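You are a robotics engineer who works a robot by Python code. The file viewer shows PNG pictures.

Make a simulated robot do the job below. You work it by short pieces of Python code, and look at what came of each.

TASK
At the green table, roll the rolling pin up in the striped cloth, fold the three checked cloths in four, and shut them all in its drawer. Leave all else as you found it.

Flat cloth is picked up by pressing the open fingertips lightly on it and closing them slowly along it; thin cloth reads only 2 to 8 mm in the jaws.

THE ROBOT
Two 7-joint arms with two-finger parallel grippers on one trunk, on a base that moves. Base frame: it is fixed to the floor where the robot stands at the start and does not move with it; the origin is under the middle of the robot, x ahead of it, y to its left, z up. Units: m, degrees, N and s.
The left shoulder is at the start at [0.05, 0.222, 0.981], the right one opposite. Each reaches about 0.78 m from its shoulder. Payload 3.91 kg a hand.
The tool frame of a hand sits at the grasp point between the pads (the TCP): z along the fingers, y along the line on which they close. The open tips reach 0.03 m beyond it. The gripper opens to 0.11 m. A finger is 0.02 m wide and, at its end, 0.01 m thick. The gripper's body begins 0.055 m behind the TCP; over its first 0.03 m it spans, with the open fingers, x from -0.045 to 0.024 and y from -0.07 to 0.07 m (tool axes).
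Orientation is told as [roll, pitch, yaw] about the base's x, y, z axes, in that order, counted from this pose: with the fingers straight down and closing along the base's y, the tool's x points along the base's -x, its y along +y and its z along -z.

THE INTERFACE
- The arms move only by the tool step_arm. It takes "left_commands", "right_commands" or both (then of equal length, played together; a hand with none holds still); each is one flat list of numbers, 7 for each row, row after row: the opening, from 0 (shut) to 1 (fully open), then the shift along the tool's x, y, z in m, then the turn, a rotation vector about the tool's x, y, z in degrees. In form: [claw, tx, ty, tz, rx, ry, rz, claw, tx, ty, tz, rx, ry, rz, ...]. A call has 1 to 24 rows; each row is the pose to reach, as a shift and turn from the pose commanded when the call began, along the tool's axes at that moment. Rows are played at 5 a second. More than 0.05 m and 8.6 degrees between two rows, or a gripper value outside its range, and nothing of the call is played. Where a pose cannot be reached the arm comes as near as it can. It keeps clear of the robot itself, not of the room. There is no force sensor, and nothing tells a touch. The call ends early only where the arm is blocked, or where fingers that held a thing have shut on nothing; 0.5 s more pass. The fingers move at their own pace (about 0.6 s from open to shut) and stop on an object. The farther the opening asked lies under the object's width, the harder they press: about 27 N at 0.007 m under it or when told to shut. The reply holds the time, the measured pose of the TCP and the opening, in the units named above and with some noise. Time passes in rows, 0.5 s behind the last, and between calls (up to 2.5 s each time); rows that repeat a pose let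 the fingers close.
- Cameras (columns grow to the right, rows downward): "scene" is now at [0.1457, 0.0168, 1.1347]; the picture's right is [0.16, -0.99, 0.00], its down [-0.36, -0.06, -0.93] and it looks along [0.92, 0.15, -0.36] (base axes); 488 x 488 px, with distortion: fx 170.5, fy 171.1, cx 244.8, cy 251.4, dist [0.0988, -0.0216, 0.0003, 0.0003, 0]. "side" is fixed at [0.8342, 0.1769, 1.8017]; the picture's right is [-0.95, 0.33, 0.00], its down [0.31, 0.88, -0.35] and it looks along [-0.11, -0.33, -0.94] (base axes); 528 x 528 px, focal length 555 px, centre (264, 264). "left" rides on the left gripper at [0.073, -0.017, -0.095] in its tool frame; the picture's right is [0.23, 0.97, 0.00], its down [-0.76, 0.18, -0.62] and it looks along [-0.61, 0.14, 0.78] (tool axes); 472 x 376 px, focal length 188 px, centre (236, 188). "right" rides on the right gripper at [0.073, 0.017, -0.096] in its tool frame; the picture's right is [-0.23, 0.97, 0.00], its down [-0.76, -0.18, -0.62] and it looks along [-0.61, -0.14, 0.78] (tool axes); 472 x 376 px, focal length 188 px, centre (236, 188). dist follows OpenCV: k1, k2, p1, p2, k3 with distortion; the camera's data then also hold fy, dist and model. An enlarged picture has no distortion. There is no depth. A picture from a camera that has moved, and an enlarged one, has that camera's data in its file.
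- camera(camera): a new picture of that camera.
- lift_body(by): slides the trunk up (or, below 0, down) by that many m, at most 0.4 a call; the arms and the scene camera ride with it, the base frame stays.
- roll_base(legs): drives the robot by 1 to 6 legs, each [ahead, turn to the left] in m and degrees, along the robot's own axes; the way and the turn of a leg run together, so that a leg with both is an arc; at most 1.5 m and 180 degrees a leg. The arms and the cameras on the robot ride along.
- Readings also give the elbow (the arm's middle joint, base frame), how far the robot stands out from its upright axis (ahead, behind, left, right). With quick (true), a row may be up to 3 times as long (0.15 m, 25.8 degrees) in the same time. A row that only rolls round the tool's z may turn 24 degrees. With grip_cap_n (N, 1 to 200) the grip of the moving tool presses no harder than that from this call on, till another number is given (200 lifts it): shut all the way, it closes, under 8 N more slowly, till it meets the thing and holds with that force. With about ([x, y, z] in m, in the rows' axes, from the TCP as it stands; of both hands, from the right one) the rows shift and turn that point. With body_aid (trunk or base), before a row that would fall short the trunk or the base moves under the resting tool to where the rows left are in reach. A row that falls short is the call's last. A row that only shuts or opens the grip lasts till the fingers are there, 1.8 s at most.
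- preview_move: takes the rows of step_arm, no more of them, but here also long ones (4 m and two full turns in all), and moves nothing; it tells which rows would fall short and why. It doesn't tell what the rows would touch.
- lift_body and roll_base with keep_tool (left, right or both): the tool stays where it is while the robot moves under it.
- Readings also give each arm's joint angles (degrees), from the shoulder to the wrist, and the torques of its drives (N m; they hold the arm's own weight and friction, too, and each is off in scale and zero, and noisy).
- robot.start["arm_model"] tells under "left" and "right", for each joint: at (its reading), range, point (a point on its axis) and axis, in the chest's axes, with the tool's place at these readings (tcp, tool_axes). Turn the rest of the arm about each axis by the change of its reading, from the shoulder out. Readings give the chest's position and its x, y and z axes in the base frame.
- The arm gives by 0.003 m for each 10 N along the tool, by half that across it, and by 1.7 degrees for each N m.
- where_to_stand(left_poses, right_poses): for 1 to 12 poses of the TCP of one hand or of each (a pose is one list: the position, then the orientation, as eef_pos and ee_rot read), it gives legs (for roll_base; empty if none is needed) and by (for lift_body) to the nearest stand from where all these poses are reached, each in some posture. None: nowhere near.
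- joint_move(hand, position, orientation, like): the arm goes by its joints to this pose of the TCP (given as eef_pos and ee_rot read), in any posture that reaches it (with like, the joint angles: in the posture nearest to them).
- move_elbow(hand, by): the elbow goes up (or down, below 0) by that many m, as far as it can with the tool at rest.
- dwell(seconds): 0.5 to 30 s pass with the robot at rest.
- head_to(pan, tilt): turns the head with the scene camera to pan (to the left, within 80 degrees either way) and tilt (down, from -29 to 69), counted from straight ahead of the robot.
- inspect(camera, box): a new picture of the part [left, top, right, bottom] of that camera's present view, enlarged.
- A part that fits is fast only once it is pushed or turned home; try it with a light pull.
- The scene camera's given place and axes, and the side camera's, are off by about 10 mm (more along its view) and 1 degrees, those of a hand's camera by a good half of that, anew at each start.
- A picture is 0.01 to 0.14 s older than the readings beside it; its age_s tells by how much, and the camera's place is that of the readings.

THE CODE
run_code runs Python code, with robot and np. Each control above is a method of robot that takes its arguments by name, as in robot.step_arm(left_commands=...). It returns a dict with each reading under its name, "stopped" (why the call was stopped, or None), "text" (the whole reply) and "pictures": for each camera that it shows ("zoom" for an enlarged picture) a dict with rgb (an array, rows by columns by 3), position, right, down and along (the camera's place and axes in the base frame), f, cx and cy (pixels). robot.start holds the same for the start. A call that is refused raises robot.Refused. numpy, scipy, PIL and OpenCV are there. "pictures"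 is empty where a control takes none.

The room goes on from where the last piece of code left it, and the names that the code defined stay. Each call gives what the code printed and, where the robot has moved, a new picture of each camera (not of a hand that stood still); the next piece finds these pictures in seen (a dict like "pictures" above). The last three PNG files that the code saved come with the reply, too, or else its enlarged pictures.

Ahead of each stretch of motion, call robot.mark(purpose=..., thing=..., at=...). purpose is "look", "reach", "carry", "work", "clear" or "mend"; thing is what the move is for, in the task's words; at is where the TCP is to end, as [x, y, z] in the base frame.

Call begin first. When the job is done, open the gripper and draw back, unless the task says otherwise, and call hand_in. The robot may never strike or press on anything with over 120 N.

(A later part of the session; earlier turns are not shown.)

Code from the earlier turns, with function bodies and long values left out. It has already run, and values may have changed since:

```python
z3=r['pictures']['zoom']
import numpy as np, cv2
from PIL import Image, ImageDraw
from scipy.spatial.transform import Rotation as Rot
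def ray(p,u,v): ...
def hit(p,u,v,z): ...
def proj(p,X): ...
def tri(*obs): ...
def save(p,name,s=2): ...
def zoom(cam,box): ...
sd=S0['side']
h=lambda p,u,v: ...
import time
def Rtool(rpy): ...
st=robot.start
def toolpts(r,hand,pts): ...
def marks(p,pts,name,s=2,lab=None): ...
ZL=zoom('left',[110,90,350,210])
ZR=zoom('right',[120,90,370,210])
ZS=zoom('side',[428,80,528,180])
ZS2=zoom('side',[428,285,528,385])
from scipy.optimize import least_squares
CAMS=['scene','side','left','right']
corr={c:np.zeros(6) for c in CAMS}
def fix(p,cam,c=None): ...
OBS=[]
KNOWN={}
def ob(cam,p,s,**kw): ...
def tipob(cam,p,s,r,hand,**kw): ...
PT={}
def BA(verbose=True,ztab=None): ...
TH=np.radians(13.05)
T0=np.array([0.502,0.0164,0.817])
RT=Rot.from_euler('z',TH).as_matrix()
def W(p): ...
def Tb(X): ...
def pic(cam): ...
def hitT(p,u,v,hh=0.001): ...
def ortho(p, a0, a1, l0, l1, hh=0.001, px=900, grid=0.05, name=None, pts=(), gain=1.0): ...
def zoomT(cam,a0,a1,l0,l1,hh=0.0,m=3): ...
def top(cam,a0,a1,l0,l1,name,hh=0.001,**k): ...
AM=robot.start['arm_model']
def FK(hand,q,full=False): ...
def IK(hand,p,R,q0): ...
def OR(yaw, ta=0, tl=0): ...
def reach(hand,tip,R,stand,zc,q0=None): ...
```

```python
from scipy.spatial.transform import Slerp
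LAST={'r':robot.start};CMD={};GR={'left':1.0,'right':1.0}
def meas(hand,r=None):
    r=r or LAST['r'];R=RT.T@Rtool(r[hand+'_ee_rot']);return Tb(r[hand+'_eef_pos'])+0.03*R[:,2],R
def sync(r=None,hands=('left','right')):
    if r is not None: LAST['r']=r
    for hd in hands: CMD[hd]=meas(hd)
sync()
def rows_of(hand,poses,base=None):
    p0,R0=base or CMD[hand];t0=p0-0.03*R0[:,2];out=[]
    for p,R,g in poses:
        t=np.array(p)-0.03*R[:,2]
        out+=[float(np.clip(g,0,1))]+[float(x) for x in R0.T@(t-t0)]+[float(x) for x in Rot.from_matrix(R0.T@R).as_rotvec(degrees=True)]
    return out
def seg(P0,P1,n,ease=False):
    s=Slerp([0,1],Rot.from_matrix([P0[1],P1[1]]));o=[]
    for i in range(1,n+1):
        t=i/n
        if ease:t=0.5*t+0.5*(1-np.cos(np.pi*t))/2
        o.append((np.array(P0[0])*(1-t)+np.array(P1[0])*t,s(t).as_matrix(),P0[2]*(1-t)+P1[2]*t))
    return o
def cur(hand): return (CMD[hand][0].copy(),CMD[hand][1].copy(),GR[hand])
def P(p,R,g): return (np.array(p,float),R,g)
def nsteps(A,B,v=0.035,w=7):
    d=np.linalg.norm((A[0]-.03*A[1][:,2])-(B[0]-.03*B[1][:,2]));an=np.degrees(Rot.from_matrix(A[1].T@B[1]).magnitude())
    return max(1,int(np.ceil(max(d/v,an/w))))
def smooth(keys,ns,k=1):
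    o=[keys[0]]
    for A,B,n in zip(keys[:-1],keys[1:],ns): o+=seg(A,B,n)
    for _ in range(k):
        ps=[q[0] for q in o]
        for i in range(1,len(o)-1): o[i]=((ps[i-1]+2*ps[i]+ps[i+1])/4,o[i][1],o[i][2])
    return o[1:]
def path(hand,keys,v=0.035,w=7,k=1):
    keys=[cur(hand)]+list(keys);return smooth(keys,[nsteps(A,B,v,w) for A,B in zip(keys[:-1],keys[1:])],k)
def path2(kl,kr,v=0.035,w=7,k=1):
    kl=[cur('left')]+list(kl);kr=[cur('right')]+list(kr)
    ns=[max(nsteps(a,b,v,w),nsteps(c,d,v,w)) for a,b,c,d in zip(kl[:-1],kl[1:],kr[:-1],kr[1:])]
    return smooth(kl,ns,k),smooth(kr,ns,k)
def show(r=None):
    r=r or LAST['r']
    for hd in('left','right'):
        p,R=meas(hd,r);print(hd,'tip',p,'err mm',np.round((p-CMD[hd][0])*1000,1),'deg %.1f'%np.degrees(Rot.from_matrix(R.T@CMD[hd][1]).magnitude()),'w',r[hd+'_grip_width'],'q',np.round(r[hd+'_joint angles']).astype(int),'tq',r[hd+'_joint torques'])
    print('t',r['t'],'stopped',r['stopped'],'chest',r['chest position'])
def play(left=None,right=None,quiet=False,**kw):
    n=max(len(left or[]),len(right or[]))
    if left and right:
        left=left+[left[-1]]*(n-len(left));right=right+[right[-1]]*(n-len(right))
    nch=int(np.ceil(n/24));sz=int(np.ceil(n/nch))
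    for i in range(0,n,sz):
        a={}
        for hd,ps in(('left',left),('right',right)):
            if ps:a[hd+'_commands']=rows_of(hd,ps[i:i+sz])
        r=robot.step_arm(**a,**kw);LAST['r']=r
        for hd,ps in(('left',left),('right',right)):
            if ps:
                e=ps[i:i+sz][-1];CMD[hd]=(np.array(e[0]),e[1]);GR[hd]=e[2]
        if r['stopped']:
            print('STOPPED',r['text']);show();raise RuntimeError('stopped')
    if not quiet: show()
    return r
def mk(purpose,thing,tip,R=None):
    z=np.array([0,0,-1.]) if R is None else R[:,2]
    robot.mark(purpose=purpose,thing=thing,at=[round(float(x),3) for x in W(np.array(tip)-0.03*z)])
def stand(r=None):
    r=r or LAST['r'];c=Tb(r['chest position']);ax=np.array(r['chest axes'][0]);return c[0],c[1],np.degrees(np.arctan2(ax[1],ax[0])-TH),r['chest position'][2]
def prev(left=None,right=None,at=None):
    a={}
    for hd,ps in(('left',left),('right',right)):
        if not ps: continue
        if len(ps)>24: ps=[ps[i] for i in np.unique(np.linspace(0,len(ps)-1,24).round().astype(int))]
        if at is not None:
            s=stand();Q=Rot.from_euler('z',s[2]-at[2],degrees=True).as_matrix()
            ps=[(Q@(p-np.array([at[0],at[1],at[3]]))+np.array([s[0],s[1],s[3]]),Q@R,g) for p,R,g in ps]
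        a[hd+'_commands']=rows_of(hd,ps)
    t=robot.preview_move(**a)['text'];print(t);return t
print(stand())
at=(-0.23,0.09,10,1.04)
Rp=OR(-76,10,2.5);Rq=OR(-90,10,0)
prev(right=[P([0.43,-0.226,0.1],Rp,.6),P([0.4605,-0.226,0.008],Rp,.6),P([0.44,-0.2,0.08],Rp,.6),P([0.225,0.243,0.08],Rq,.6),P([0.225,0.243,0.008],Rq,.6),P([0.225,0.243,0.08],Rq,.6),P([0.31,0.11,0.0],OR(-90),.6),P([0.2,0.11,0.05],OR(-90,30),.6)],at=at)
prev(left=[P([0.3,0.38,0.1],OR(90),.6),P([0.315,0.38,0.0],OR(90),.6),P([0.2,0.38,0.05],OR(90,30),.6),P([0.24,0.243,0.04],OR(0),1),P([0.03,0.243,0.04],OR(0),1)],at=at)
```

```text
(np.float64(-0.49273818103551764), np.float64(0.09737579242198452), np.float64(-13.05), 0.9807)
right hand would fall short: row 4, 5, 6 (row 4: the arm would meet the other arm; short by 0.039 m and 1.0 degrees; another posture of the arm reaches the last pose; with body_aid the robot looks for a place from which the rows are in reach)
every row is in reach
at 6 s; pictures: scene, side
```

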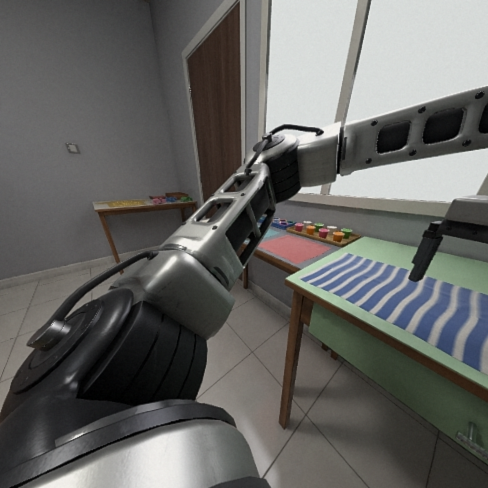

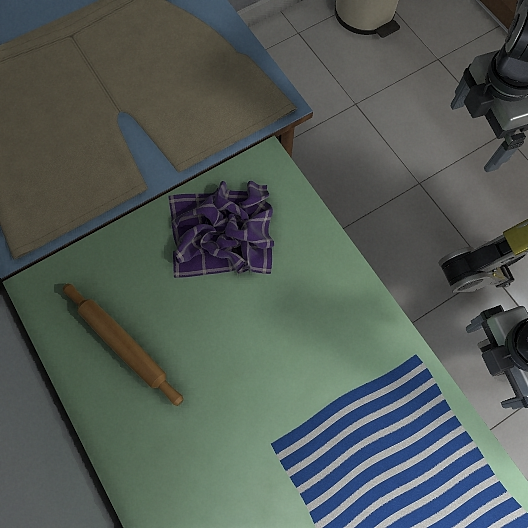

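```python
mk('reach','rolling pin',[0.15,-0.04,0.28])
robot.head_to(pan=-3,tilt=45)
robot.lift_body(by=0.06)
r=robot.roll_base(legs=[[0.263,23.0]]);sync(r);print(r['text']);print(stand());show()
```

```text
t: 10.8
left_eef_pos: [0.6203, 0.3605, 1.0372]
left_ee_rot: [0.0, 0.0, 22.4]
left_grip_width: 0.1102
left_joint angles: [122.3, 32.6, -101.1, 87.0, -63.4, 98.3, -126.4]
left_joint torques: [11.46, -1.63, 4.76, -1.92, 0.0, -0.08, -0.08]
left_elbow: [0.369, 0.492, 1.177]
right_eef_pos: [0.6574, 0.0165, 1.134]
right_ee_rot: [0.0, 0.0, 22.3]
right_grip_width: 0.1102
right_joint angles: [152.9, 38.0, -118.2, 96.2, -42.3, 100.8, -129.5]
right_joint torques: [9.12, -2.52, 3.8, -3.82, 0.05, 0.04, 0.06]
right_elbow: [0.562, -0.247, 1.255]
trunk travel left (down, up): [-0.283, 0.2]
robot x, y, heading: [0.256, 0.052, 22.2]
stands out: [0.5, 0.29, 0.43, 0.46]
chest position: [0.2553, 0.0501, 1.0408]
chest axes: [[0.925, 0.38, -0.0002], [-0.38, 0.925, -0.0002], [0.0001, 0.0002, 1.0]]
head pan, tilt: [-2.9, 45.0]
(np.float64(-0.23271907187197302), np.float64(0.0885348156774918), np.float64(9.28338843776335), 1.0408)
left tip [0.1929 0.3085 0.1902] err mm [0. 0. 0.] deg 0.0 w 0.1102 q [ 122   33 -101   87  -63   98 -126] tq [11.46, -1.63, 4.76, -1.92, 0.0, -0.08, -0.08]
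right tip [ 0.1514 -0.035   0.287 ] err mm [0. 0. 0.] deg 0.0 w 0.1102 q [ 153   38 -118   96  -42  101 -130] tq [9.12, -2.52, 3.8, -3.82, 0.05, 0.04, 0.06]
t 10.8 stopped None chest [0.2553, 0.0501, 1.0408]
at 11 s; pictures: scene, right, left, side
```

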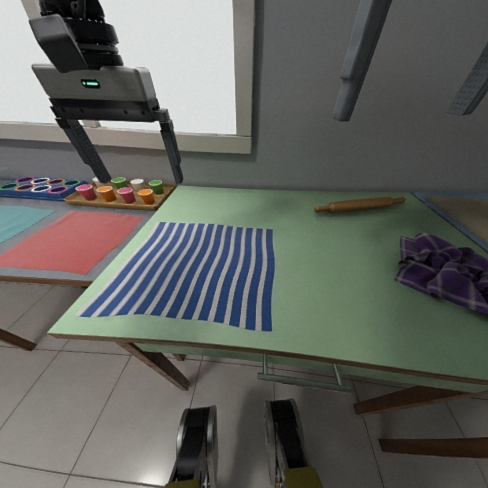

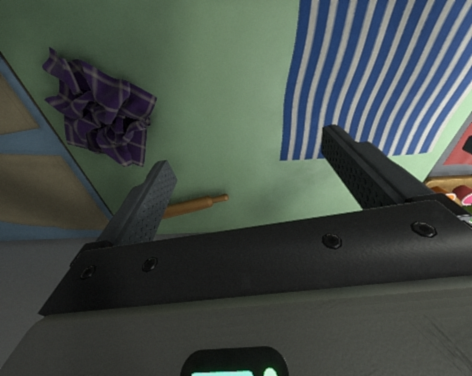

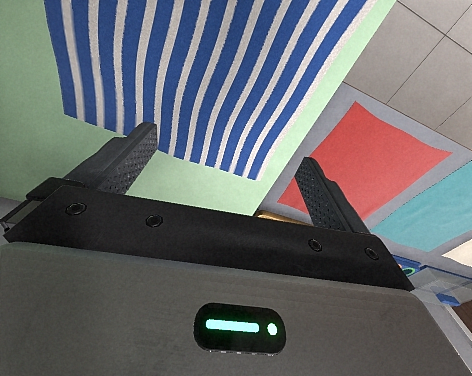

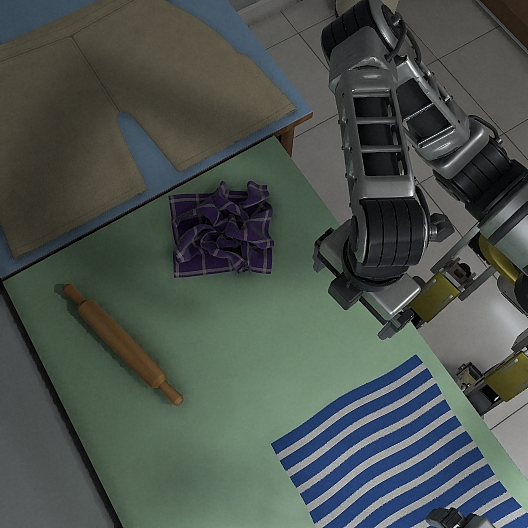

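```python
def snap(items,name='a.png',half=36,sc=3,win=9):
    tiles=[];res=[]
    base={c:pic(c) for c in {i[0] for i in items}}
    for cam,n,X in items:
        p=base[cam];u,v=proj(p,X);H,Wd=p['rgb'].shape[:2]
        if not(3<u<Wd-3 and 3<v<H-3): continue
        b=50;u0=int(np.clip(u-b,0,Wd-2*b));v0=int(np.clip(v-b,0,H-2*b))
        z=zoom(cam,[u0,v0,u0+2*b,v0+2*b]);uv=proj(fix(z,cam),X)
        pad=cv2.copyMakeBorder(z['rgb'],100,100,100,100,cv2.BORDER_CONSTANT)
        x0,y0=int(uv[0])-half,int(uv[1])-half
        t=pad[y0+100:y0+100+2*half,x0+100:x0+100+2*half].astype(float);t=np.clip(t*200/max(1,np.percentile(t,98)),0,255).astype('u1')
        t=Image.fromarray(t).resize((2*half*sc,2*half*sc),Image.BICUBIC);d=ImageDraw.Draw(t)
        a,b_=(uv[0]-x0)*sc,(uv[1]-y0)*sc;d.ellipse([a-2,b_-2,a+2,b_+2],outline=(255,0,0));d.text((2,2),'%d %s %s'%(len(res),cam,n),fill=(255,255,0))
        tiles.append(t);res.append((cam,z,n,x0,y0))
    T=2*half*sc;nc=5;im=Image.new('RGB',(nc*T,T*((len(tiles)+nc-1)//nc)))
    for i,t in enumerate(tiles): im.paste(t,((i%nc)*T,(i//nc)*T))
    im.save(name);return dict(res=res,T=T,sc=sc,nc=nc)
def take(S,clicks):
    for i,(x,y) in clicks.items():
        cam,z,n,x0,y0=S['res'][i];ob(cam,z,1,**{n:(x0+(x-(i%S['nc'])*S['T'])/S['sc'],y0+(y-(i//S['nc'])*S['T'])/S['sc'])})
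PT['tcFL']=W([0.323,-0.288,0.001]);PT['pcNL']=W([0.166,-0.2,0.002])
items=[('scene',n,PT[n]) for n in('tsNL','tsNR','tsFL','tsFR','tNL','tFR','tcFL','pcNL')]+[('left',n,PT[n]) for n in('tsFL','tsFR')]+[('right',n,PT[n]) for n in('tsFR','tsFL','tcFL','pcNL','pc')]+[('side',n,PT[n]) for n in('tsFR','tsNR','tcFL','pcNL','tNR','tFR')]
SN=snap(items)
```

```text
at 11 s; pictures: a.png
```

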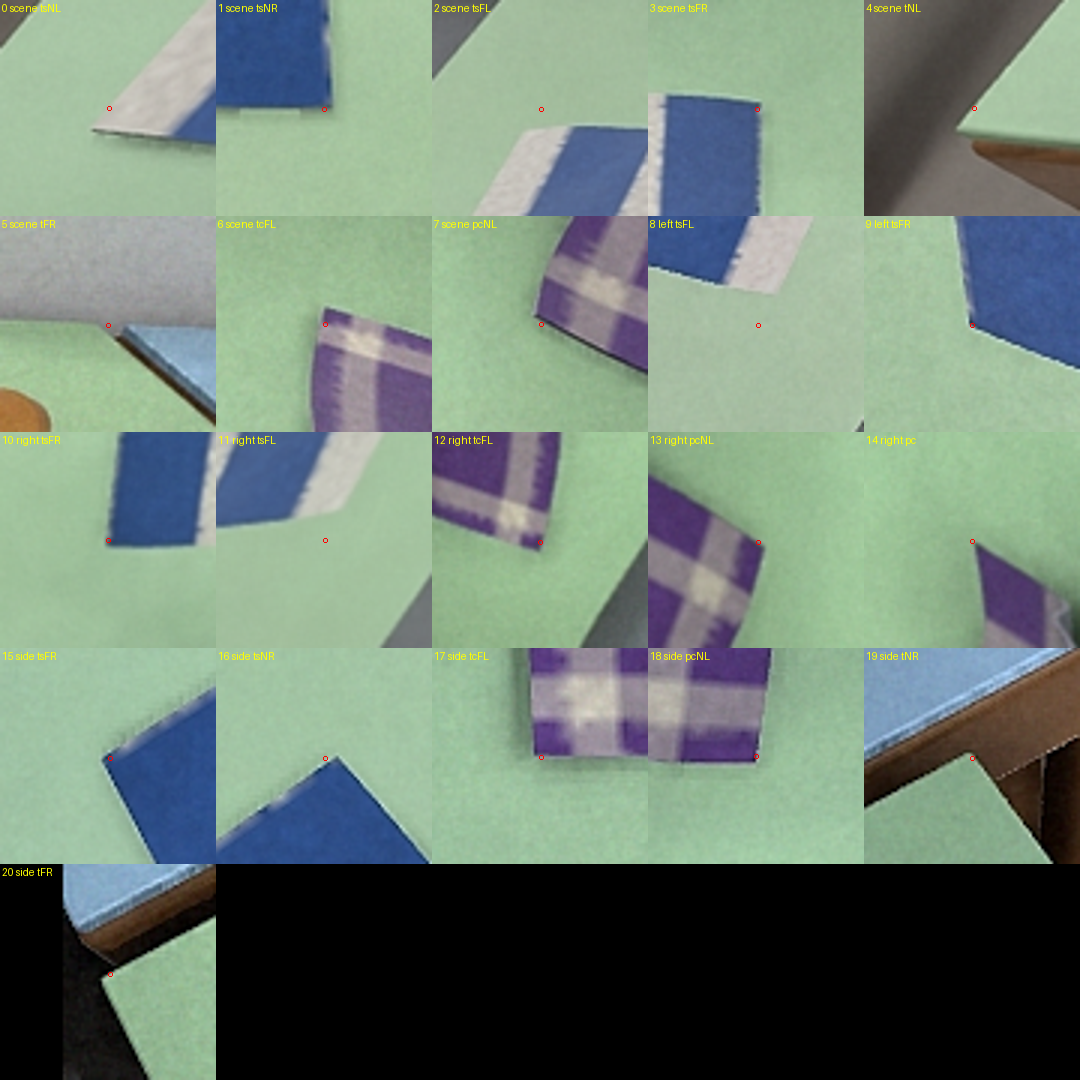

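```python
SN['res']=[(c,z,'pcFL' if n=='tcFL' else n,x,y) for c,z,n,x,y in SN['res']]
take(SN,{0:(92,129),1:(332,108),2:(526,129),3:(761,103),4:(957,127),6:(323,307),7:(533,315),8:(775,294),9:(971,326),10:(107,546),11:(343,507),12:(542,551),13:(765,546),14:(974,542),15:(103,761),16:(337,757),17:(534,756),18:(757,763),19:(971,752),20:(102,979)})
zt=BA()
for n in PT:
    if n[0] in 'tphd':print(n,Tb(PT[n]))
```

```text
scene [ 5.104   7.5498 12.4004] [0.463  0.5695 0.5229]
side [-6.0837 -5.35    2.173 ] [-0.7494  0.4145 -0.3082]
left [5.7014 7.8915 0.7406] [-0.2427 -0.7476 -0.1714]
right [-4.8877  2.6482  6.9601] [-0.186  -0.0239 -0.1631]
zt,g,th 0.8182420714333125 0.40198817881736426 13.231848301301596 cost 55.71251523778061 100
dL [0.4402 0.3715 0.6597]
dR [ 0.6022 -0.3297  0.6642]
hL [0.4644 0.0938 0.7217]
hR [ 0.503  -0.0726  0.7219]
pc [ 0.6555 -0.3181  0.8186]
pcFL [ 0.8828 -0.1896  0.8218]
pcNL [ 0.7097 -0.1395  0.8204]
tFR [ 1.1852 -0.2852  0.8181]
tNL [0.3993 0.4516 0.8185]
tNR [ 0.6033 -0.4218  0.8178]
tsFL [0.7271 0.4982 0.8192]
tsFR [0.8089 0.1454 0.8192]
tsNL [0.4326 0.4381 0.8195]
tsNR [0.5147 0.0852 0.8193]
[('scene', 'fA2', array([-0. , -3.4])), ('scene', 'fA3', array([-5.7, -1.1])), ('scene', 'fA5', array([-5.8, -0.2])), ('scene', 'fB1', array([ 5.3, -5.2])), ('scene', 'fB0', array([ 5. , -5.5])), ('scene', 'tNR', array([ 1.4, -2.8])), ('scene', 'tFR', array([-4.1, -3.4])), ('scene', 'tsNL', array([3.7, 1. ])), ('scene', 'tsFL', array([-3. ,  3.6])), ('scene', 'dL', array([-4.7, -1.6])), ('right', 'fA2', array([0.1, 2.6])), ('right', 'fA4', array([ 1.6, -2.9])), ('right', 'fA5', array([-5.9,  0.9])), ('right', 'fB1', array([1.9, 7.3])), ('right', 'fB0', array([ 3.3, -2.6])), ('scene', 'tFR', array([-6.5, -1.2])), ('scene', 'tsNL', array([-3.1,  1.3])), ('scene',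 'fB1', array([-5.6,  7.5])), ('scene', 'fB2', array([-1.3,  4.5]))]
dL [ 0.02    0.3598 -0.1573]
dR [ 0.0195 -0.3598 -0.1528]
hL [-0.0192  0.0839 -0.0953]
hR [-0.0191 -0.087  -0.0951]
pc [ 0.074  -0.3605  0.0016]
tFR [ 0.5975 -0.4481  0.0011]
tNL [-0.0018  0.4472  0.0015]
tNR [-0.0002 -0.4497  0.0008]
tsFL [0.3281 0.4185 0.0022]
tsFR [0.3281 0.0564 0.0022]
tsNL [0.0276 0.4265 0.0025]
tsNR [0.0279 0.0641 0.0023]
tcFL [ 0.323 -0.288  0.001]
pcNL [ 0.1671 -0.1988  0.0034]
pcFL [ 0.3245 -0.2867  0.0048]
at 11 s; pictures: none, as the robot has not moved
```

```python
T0[2]=0.818;sync()
Rp=OR(-76,10,2.5);zp_=Rp[:,2]
pc_=np.array([0.4605,-0.226,0.0185]);tipP=pc_+0.007*zp_
kr=[P(tipP-0.10*zp_+[-.02,0.01,0],OR(-72,10,2.5),.6),P(tipP-0.045*zp_,Rp,.6)]
kl=[P([0.27,0.47,0.15],OR(85),.4),P([0.275,0.475,0.14],OR(90),.3)]
L,R_=path2(kl,kr)
t=prev(L,R_)
if 'every row' in t:
    mk('reach','rolling pin',tipP,Rp);play(L,R_)
    p=pic('right');ortho(p,0.38,0.55,-0.36,-0.08,hh=0.0185,name='a.png',pts=[(0.4225,-0.078),(0.497,-0.373),(0.4605,-0.226)],gain=1.5)
```

```text
every row is in reach
left tip [0.2754 0.4755 0.1398] err mm [ 0.4  0.5 -0.2] deg 0.1 w 0.033 q [ 116   34 -114   55  -67   95  -81] tq [13.61, -2.42, 3.93, -1.46, -0.02, -0.18, -0.07]
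right tip [ 0.454  -0.2266  0.0558] err mm [ 0.1  1.1 -0.1] deg 0.1 w 0.066 q [ 103   33 -121   29  -62   78 -102] tq [16.21, -1.74, 2.44, -2.71, 0.13, -0.06, 0.12]
t 14.1 stopped None chest [0.2556, 0.0501, 1.0412]
at 14 s; pictures: scene, right, left, side, a.png
```

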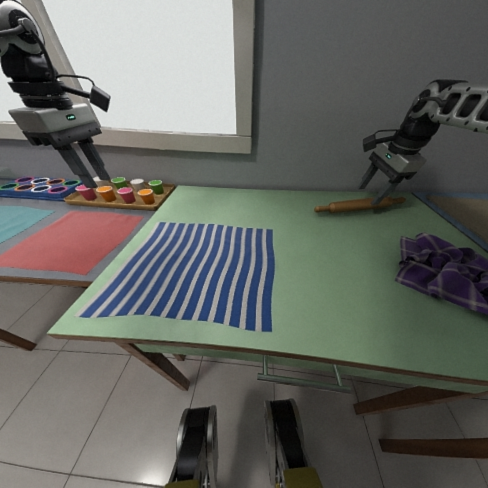

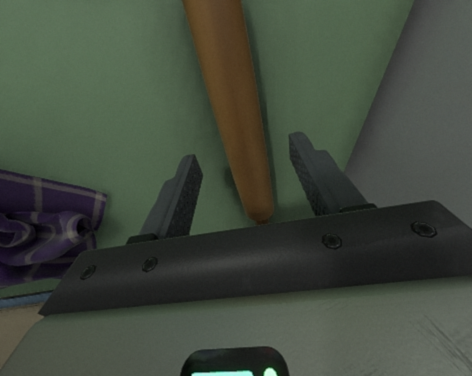

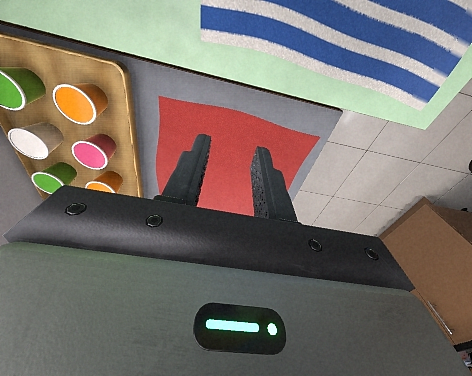

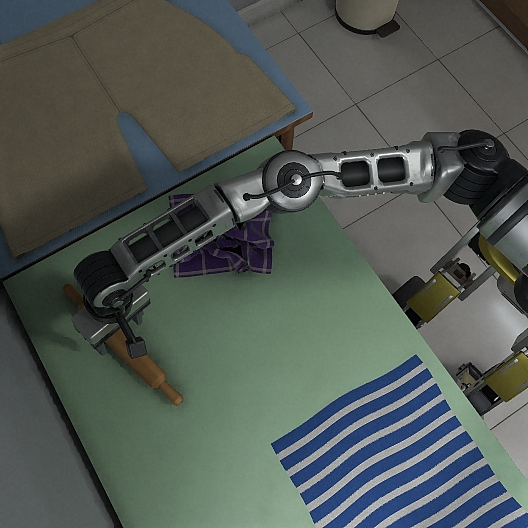

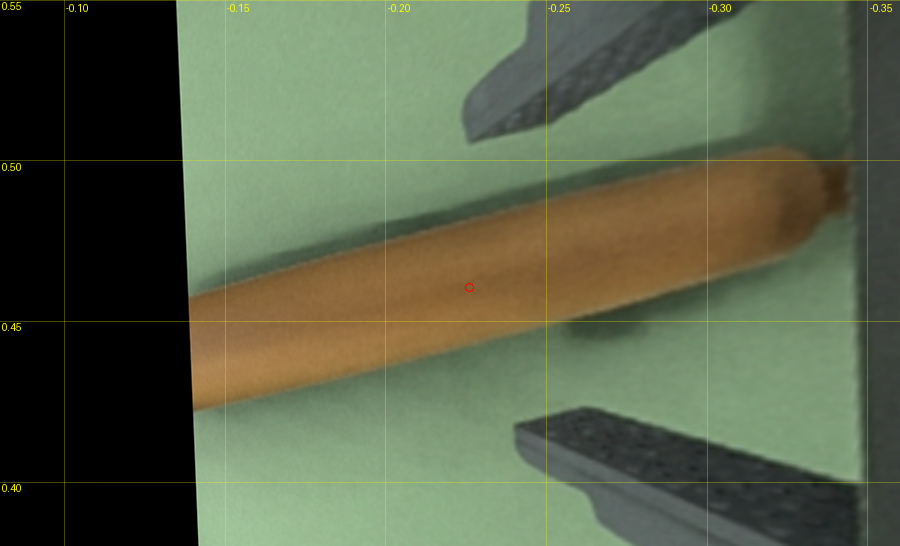

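```python
zs=top('scene',0.0,0.38,0.03,0.46,'a.png',px=1075)
tipP=tipP+[0.001,0,0]
mk('reach','rolling pin',tipP,Rp)
R_=seg(cur('right'),P(tipP,Rp,.55),3,True)+[P(tipP,Rp,g) for g in(.45,.33,.2,.2)]
play(right=R_)
```

```text
left tip [0.2755 0.4754 0.1399] err mm [ 0.5  0.4 -0.1] deg 0.1 w 0.033 q [ 116   34 -114   55  -67   95  -81] tq [13.64, -3.3, 3.94, -1.69, 0.0, -0.07, -0.1]
right tip [ 0.4634 -0.2256  0.0114] err mm [ 0.7  0.1 -0.2] deg 0.2 w 0.0377 q [  96   29 -119   20  -60   76 -107] tq [16.94, -0.92, 2.04, -2.75, 0.18, -0.09, 0.05]
t 16.3 stopped None chest [0.2558, 0.0501, 1.0411]
at 16 s; pictures: scene, right, side, a.png
```

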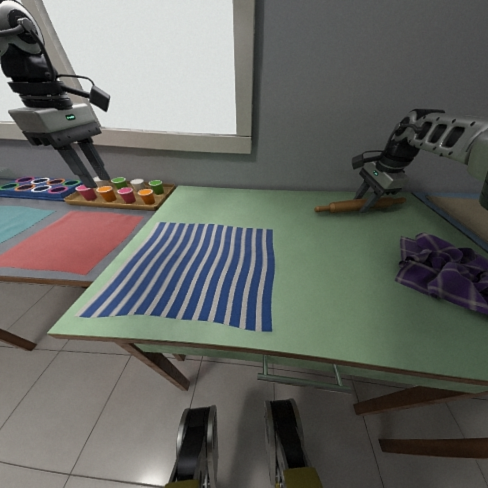

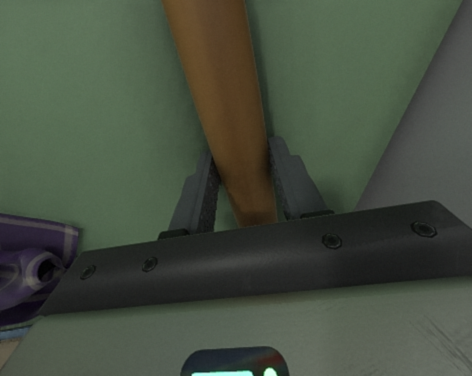

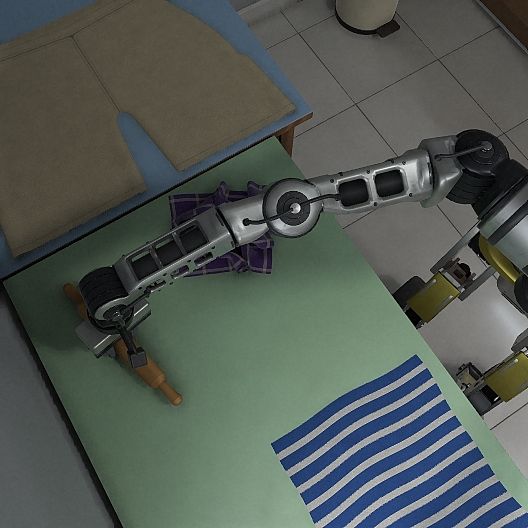

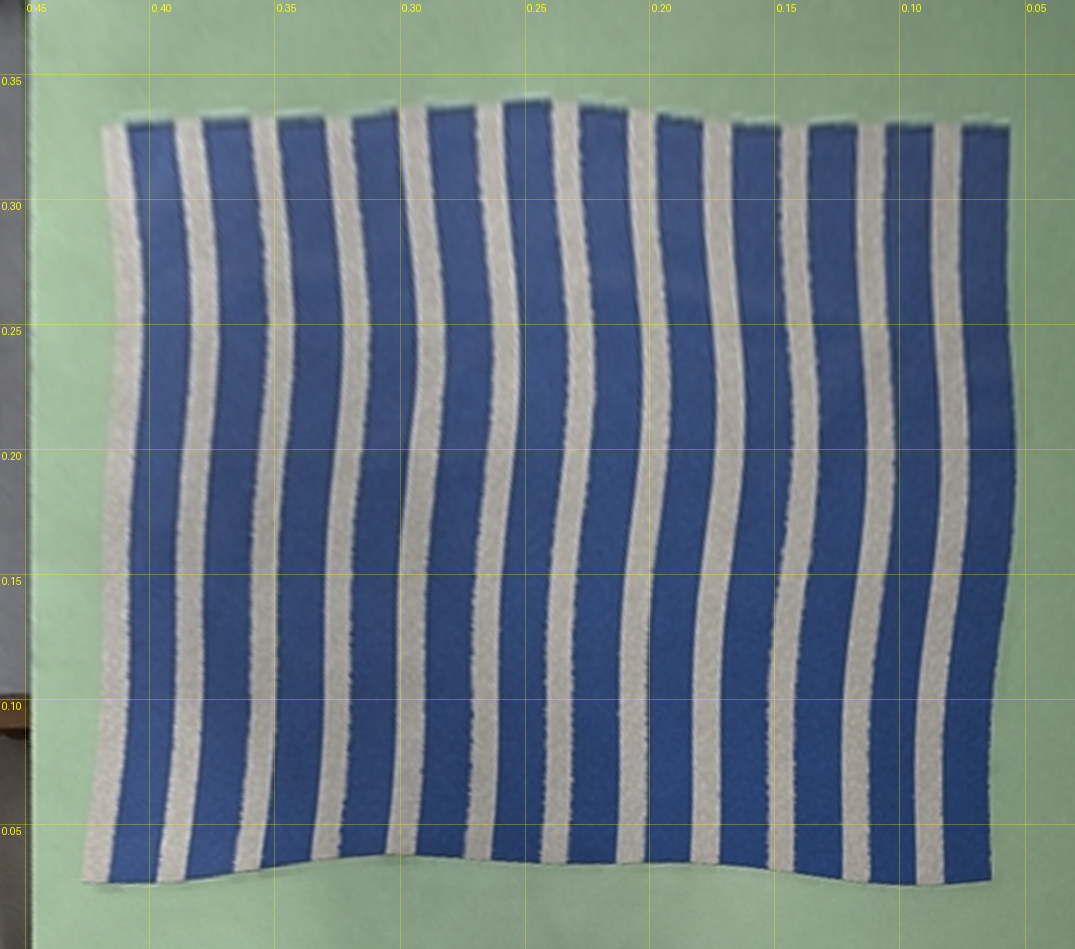

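```python
Rq=Rot.from_euler('z',-14.2,degrees=True).as_matrix()@Rp
tipQ=np.array([0.222,0.238,0.0185+0.002])+0.007*Rq[:,2]
g=.2
R_=path('right',[P(tipP+[-0.02,0.02,0.05],Rp,g),P([0.27,0.15,0.07],Rq,g),P(tipQ+[0,0,0.03],Rq,g)],v=0.035,k=2)
R_+=seg(R_[-1],P(tipQ,Rq,g),3,True)
t=prev(right=R_)
if 'every row' in t:
    mk('carry','rolling pin',tipQ,Rq);t0=time.time();play(right=R_);print(time.time()-t0,len(R_))
    zs=top('side',0.1,0.38,0.03,0.31,'a.png',hh=0.02)
```

```text
every row is in reach
left tip [0.2756 0.4753 0.14  ] err mm [0.6 0.3 0. ] deg 0.1 w 0.033 q [ 116   33 -114   55  -67   95  -81] tq [13.54, -2.76, 3.92, -1.73, 0.02, -0.09, -0.08]
right tip [0.2234 0.2386 0.0141] err mm [0.1 0.6 0.5] deg 0.3 w 0.0377 q [ 112   -7 -118   74  -69   67   -7] tq [15.1, 2.81, 4.56, -2.98, -0.19, -0.09, 0.08]
t 20.7 stopped None chest [0.2559, 0.0502, 1.04]
4.194669485092163 20
at 21 s; pictures: scene, right, side, a.png
```

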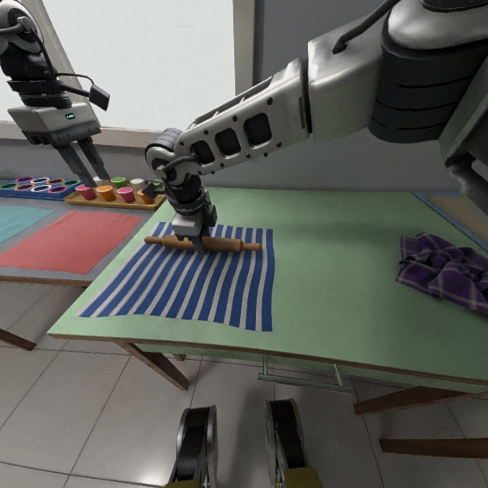

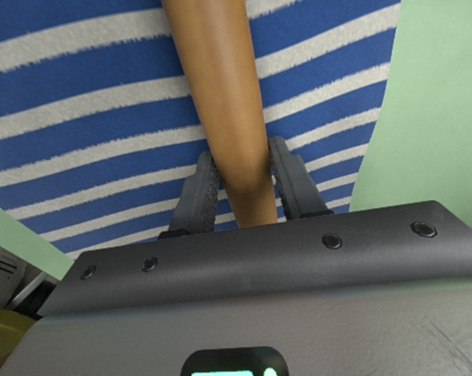

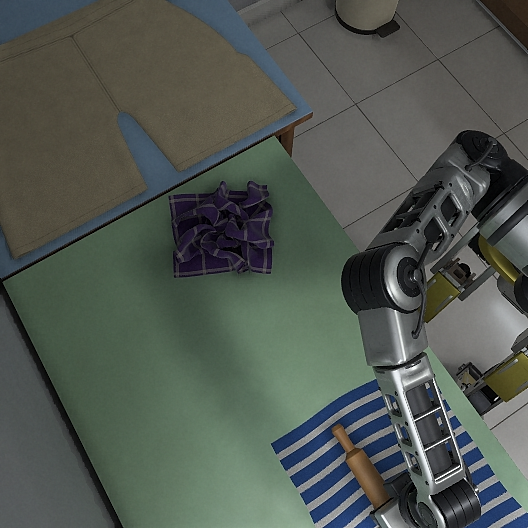

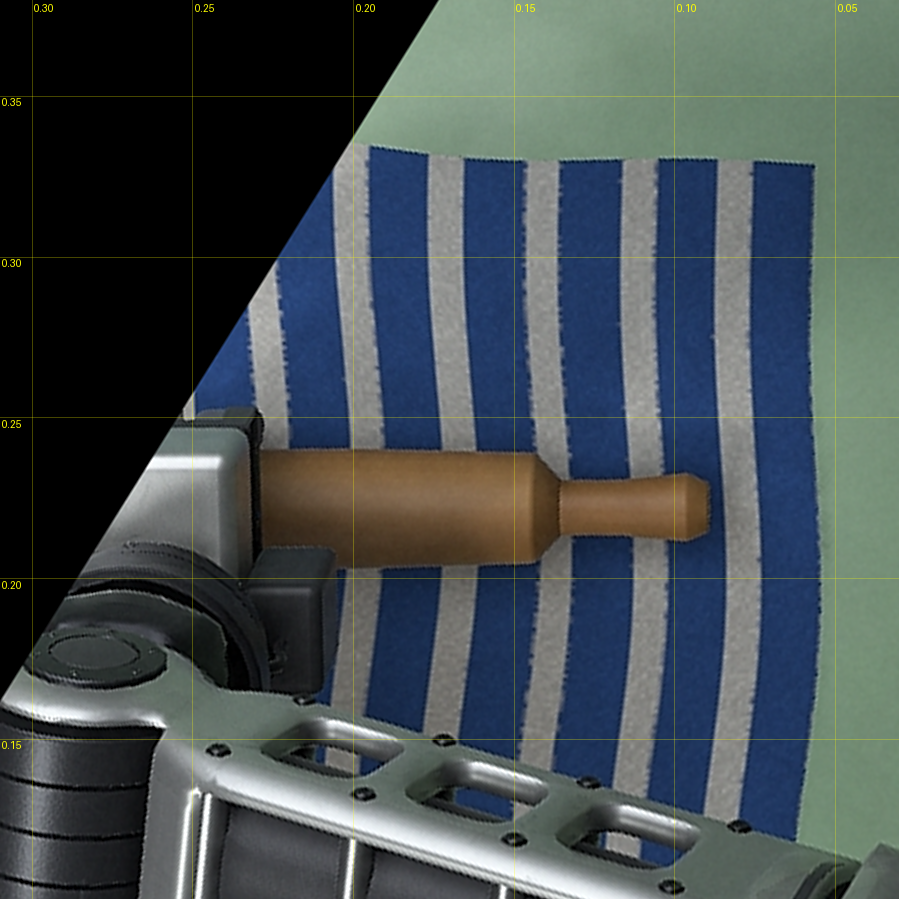

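```python
mk('clear','rolling pin',tipQ+[0,0,0.05],Rq)
q1=tipQ+[0,0,-0.001]
R_=[P(q1,Rq,.32),P(q1,Rq,.38),P(q1,Rq,.46),P(q1-0.015*Rq[:,2],Rq,.52),P(q1-0.04*Rq[:,2],Rq,.52)]
RL=OR(90);RR=OR(-90);g0=0.034/0.11
pL=np.array([0.332-0.006-0.017,0.373,0]);pR=np.array([0.330-0.006-0.017,0.103,0])
CM=dict(CMD);GM=dict(GR)
kr=[R_[-1],P([0.27,0.14,0.065],RR,.4),P(pR+[0,0,0.035],RR,g0),P(pR+[0,0,0.012],RR,g0)]
kl=[cur('left'),P([0.295,0.44,0.09],RL,g0),P(pL+[0,0,0.035],RL,g0),P(pL+[0,0,0.012],RL,g0)]
R2=smooth(kr,[4,2,2]);L2=smooth(kl,[4,2,2])
t=prev([cur('left')]*5+L2,R_+R2)
if 'every row' in t:
    play(right=R_,quiet=True)
    mk('reach','striped cloth',pR)
    play(L2,R2)
    ortho(pic('left'),0.2,0.38,0.27,0.45,name='a.png',px=720);ortho(pic('right'),0.2,0.38,0.03,0.21,name='b.png',px=720)
```

```text
every row is in reach
left tip [0.3088 0.3729 0.0117] err mm [-0.2 -0.1 -0.3] deg 0.2 w 0.033 q [ 102   23 -114   58  -70   80  -68] tq [14.97, -0.12, 4.18, -1.68, 0.04, -0.12, -0.11]
right tip [0.3077 0.1029 0.0126] err mm [ 0.7 -0.1  0.6] deg 0.1 w 0.0337 q [ 107   13 -118   68  -65   75  -32] tq [15.89, -0.28, 4.85, -2.7, 0.05, 0.04, 0.02]
t 24.5 stopped None chest [0.2557, 0.0501, 1.0409]
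at 24 s; pictures: scene, right, left, side, a.png, b.png
```

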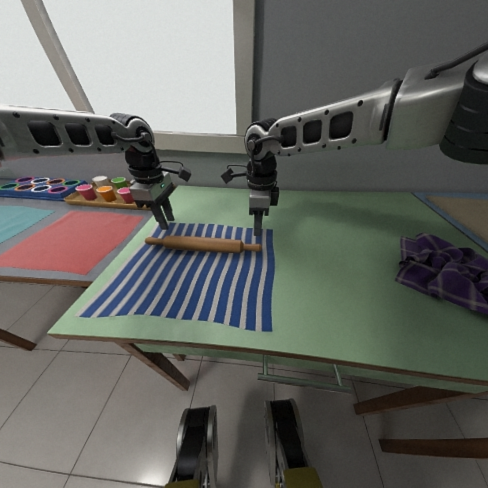

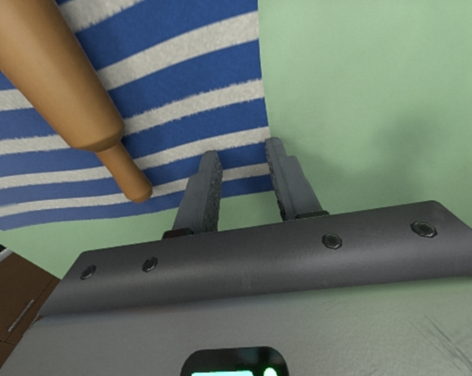

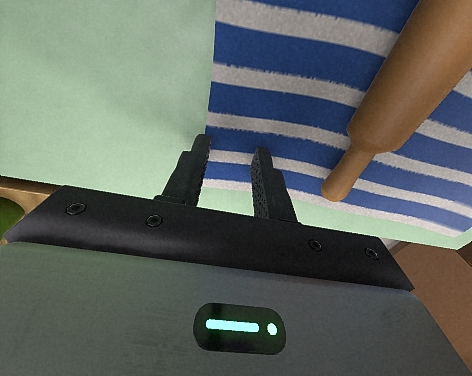

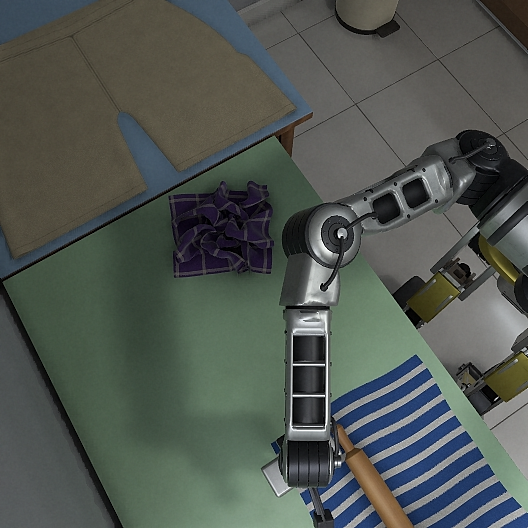

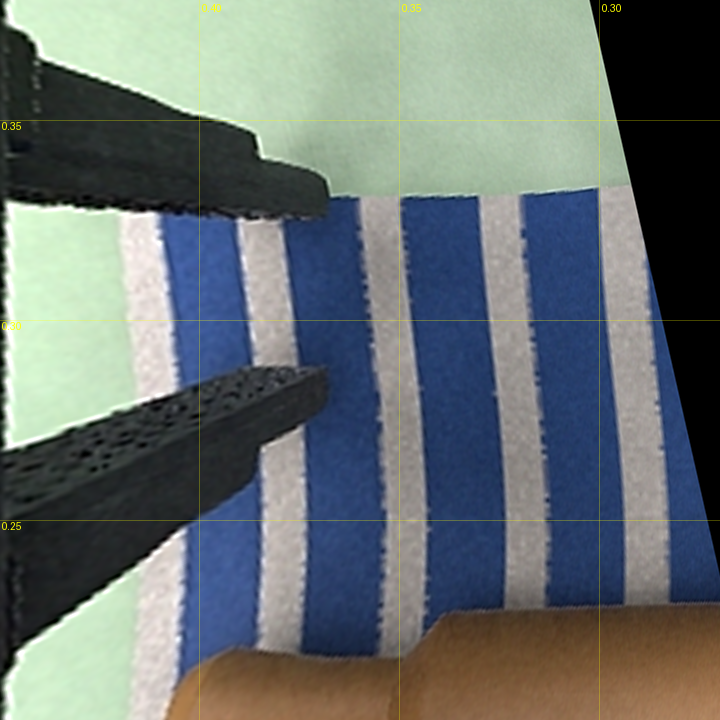

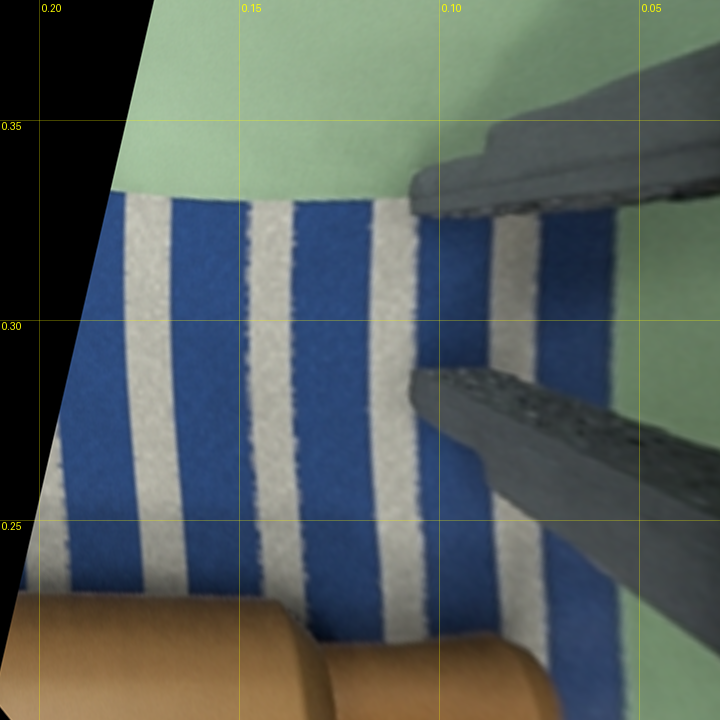

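```python
def force(hand,r0,r1):
    q=np.array(r1[hand+'_joint angles']);p,R=FK(hand,q);J=[]
    for i in range(7):
        d=np.zeros(7);d[i]=.01;pp,RR=FK(hand,q+d);J.append(((pp+.03*RR[:,2])-(p+.03*R[:,2]))/np.radians(.01))
    dt=np.array(r1[hand+'_joint torques'])-np.array(r0[hand+'_joint torques'])
    return -np.linalg.lstsq(np.array(J),dt,rcond=None)[0]
r0=LAST['r']
L=seg(cur('left'),P(pL+[-0.001,0,-0.0005],RL,g0),3,True);R_=seg(cur('right'),P(pR+[-0.001,0,-0.001],RR,g0),3,True)
r1=play(L,R_)
print(force('left',r0,r1),force('right',r0,r1))
save(zoom('left',[170,110,310,220]),'a.png');save(zoom('right',[170,110,310,220]),'b.png')
```

```text
left tip [0.3086 0.3727 0.0034] err mm [ 0.6 -0.3  3.9] deg 0.2 w 0.033 q [ 102   23 -116   59  -69   78  -68] tq [10.95, -0.47, 2.46, -0.96, 0.08, 0.14, -0.1]
right tip [0.3071 0.1035 0.0032] err mm [1.1 0.5 4.2] deg 0.4 w 0.0337 q [ 106   12 -120   68  -65   73  -33] tq [12.53, -0.51, 3.2, -1.88, 0.11, 0.16, 0.02]
t 25.3 stopped None chest [0.2551, 0.0498, 1.0418]
[0.4348 0.2349 7.358 ] [0.2321 0.1811 6.7254]
at 25 s; pictures: scene, right, left, side, a.png, b.png
```

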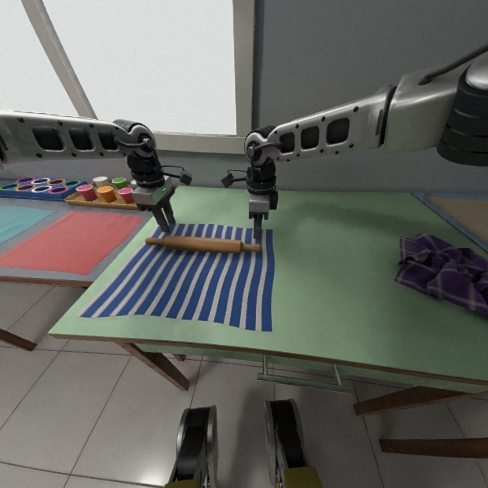

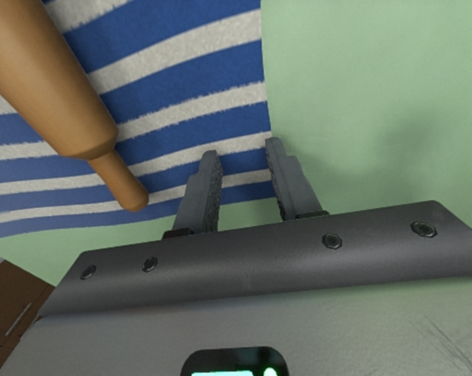

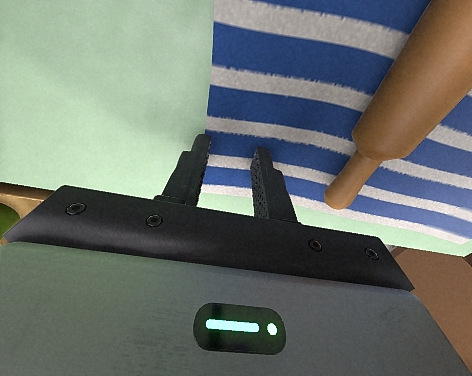

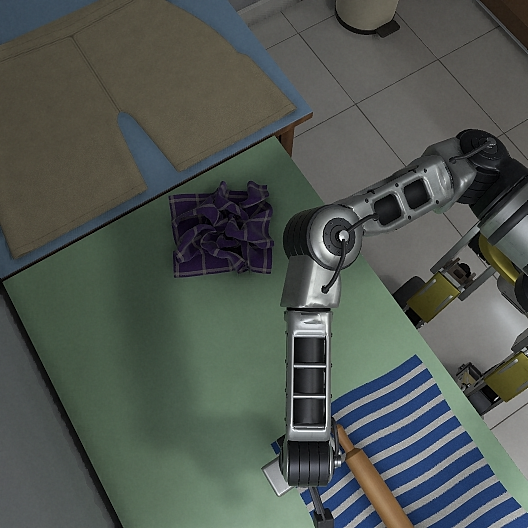

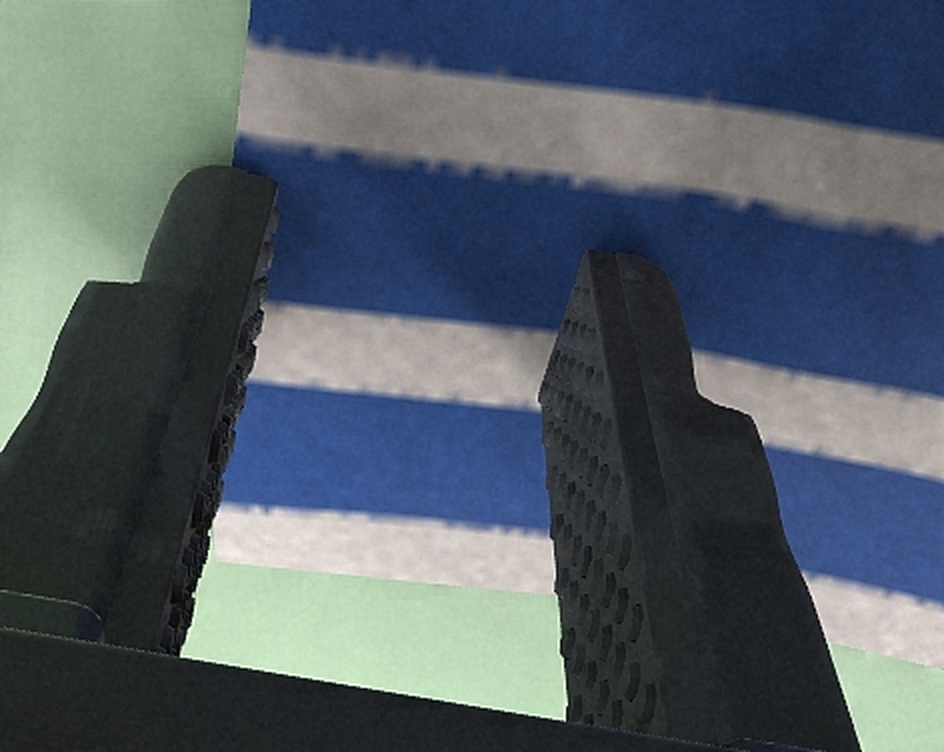

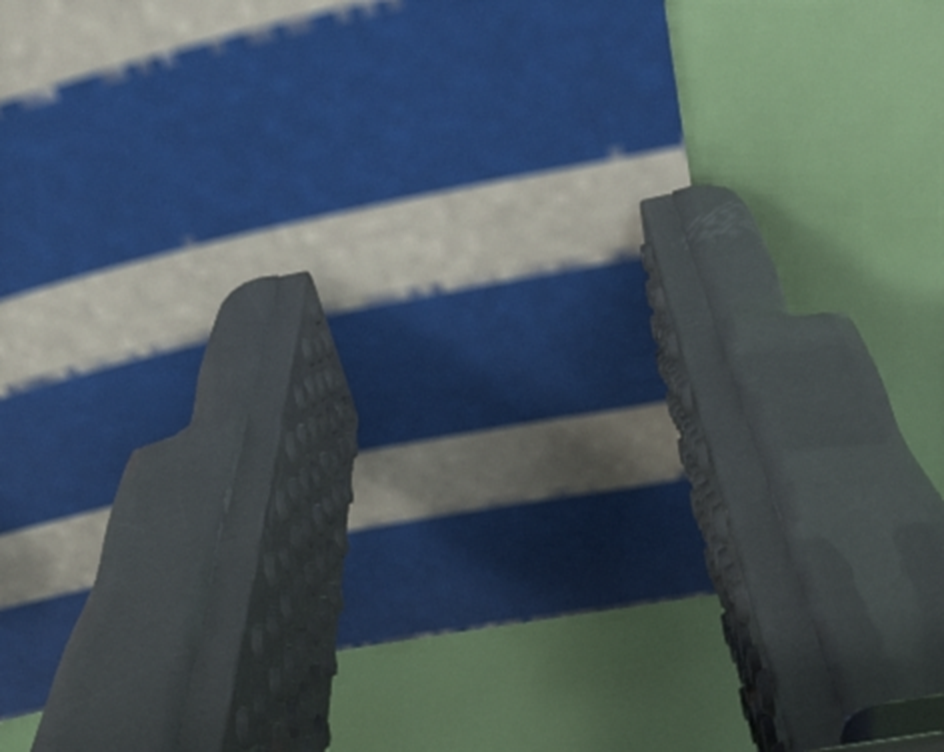

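```python
def pinch_rows(hand,d,hh,n=5,keep=1.0):
    # close slowly; the tool drifts along d so that the finger on that side stays put
    p,R,g=cur(hand);w0=g*0.11;o=[]
    for w in list(np.linspace(w0,0.0125,n)[1:]):
        q=p+np.array(d)*keep*(w0-w)/2;q[2]=hh;o.append(P(q,R,w/0.11))
    q=p+np.array(d)*keep*(w0-0.004)/2;q[2]=hh
    return o+[P(q,R,0),P(q,R,0)]
L=pinch_rows('left',[-1,0,0],0.001);R_=pinch_rows('right',[-1,0,0],0.001)
mk('work','striped cloth',L[-1][0]+[0,0,0.02])
L+=seg(L[-1],P(L[-1][0]+[-0.005,0,0.025],RL,0),2);R_+=seg(R_[-1],P(R_[-1][0]+[-0.005,0,0.025],RR,0),2)
r1=play(L,R_)
save(zoom('left',[150,80,330,230]),'a.png');save(zoom('right',[150,80,330,230]),'b.png');save(zoom('scene',[120,170,290,290]),'c.png')
```

```text
left tip [0.2879 0.373  0.0259] err mm [-0.1 -0.  -0.1] deg 0.2 w 0.002 q [ 106   27 -115   67  -70   80  -65] tq [14.08, -1.17, 4.42, -1.82, 0.01, 0.03, -0.12]
right tip [0.2869 0.1032 0.0265] err mm [0.9 0.2 0.5] deg 0.4 w 0.002 q [ 110   14 -118   75  -64   74  -29] tq [15.14, -0.05, 4.85, -2.89, 0.07, 0.12, 0.0]
t 27.4 stopped None chest [0.2559, 0.0501, 1.0413]
at 27 s; pictures: scene, right, left, side, a.png, b.png, c.png
```

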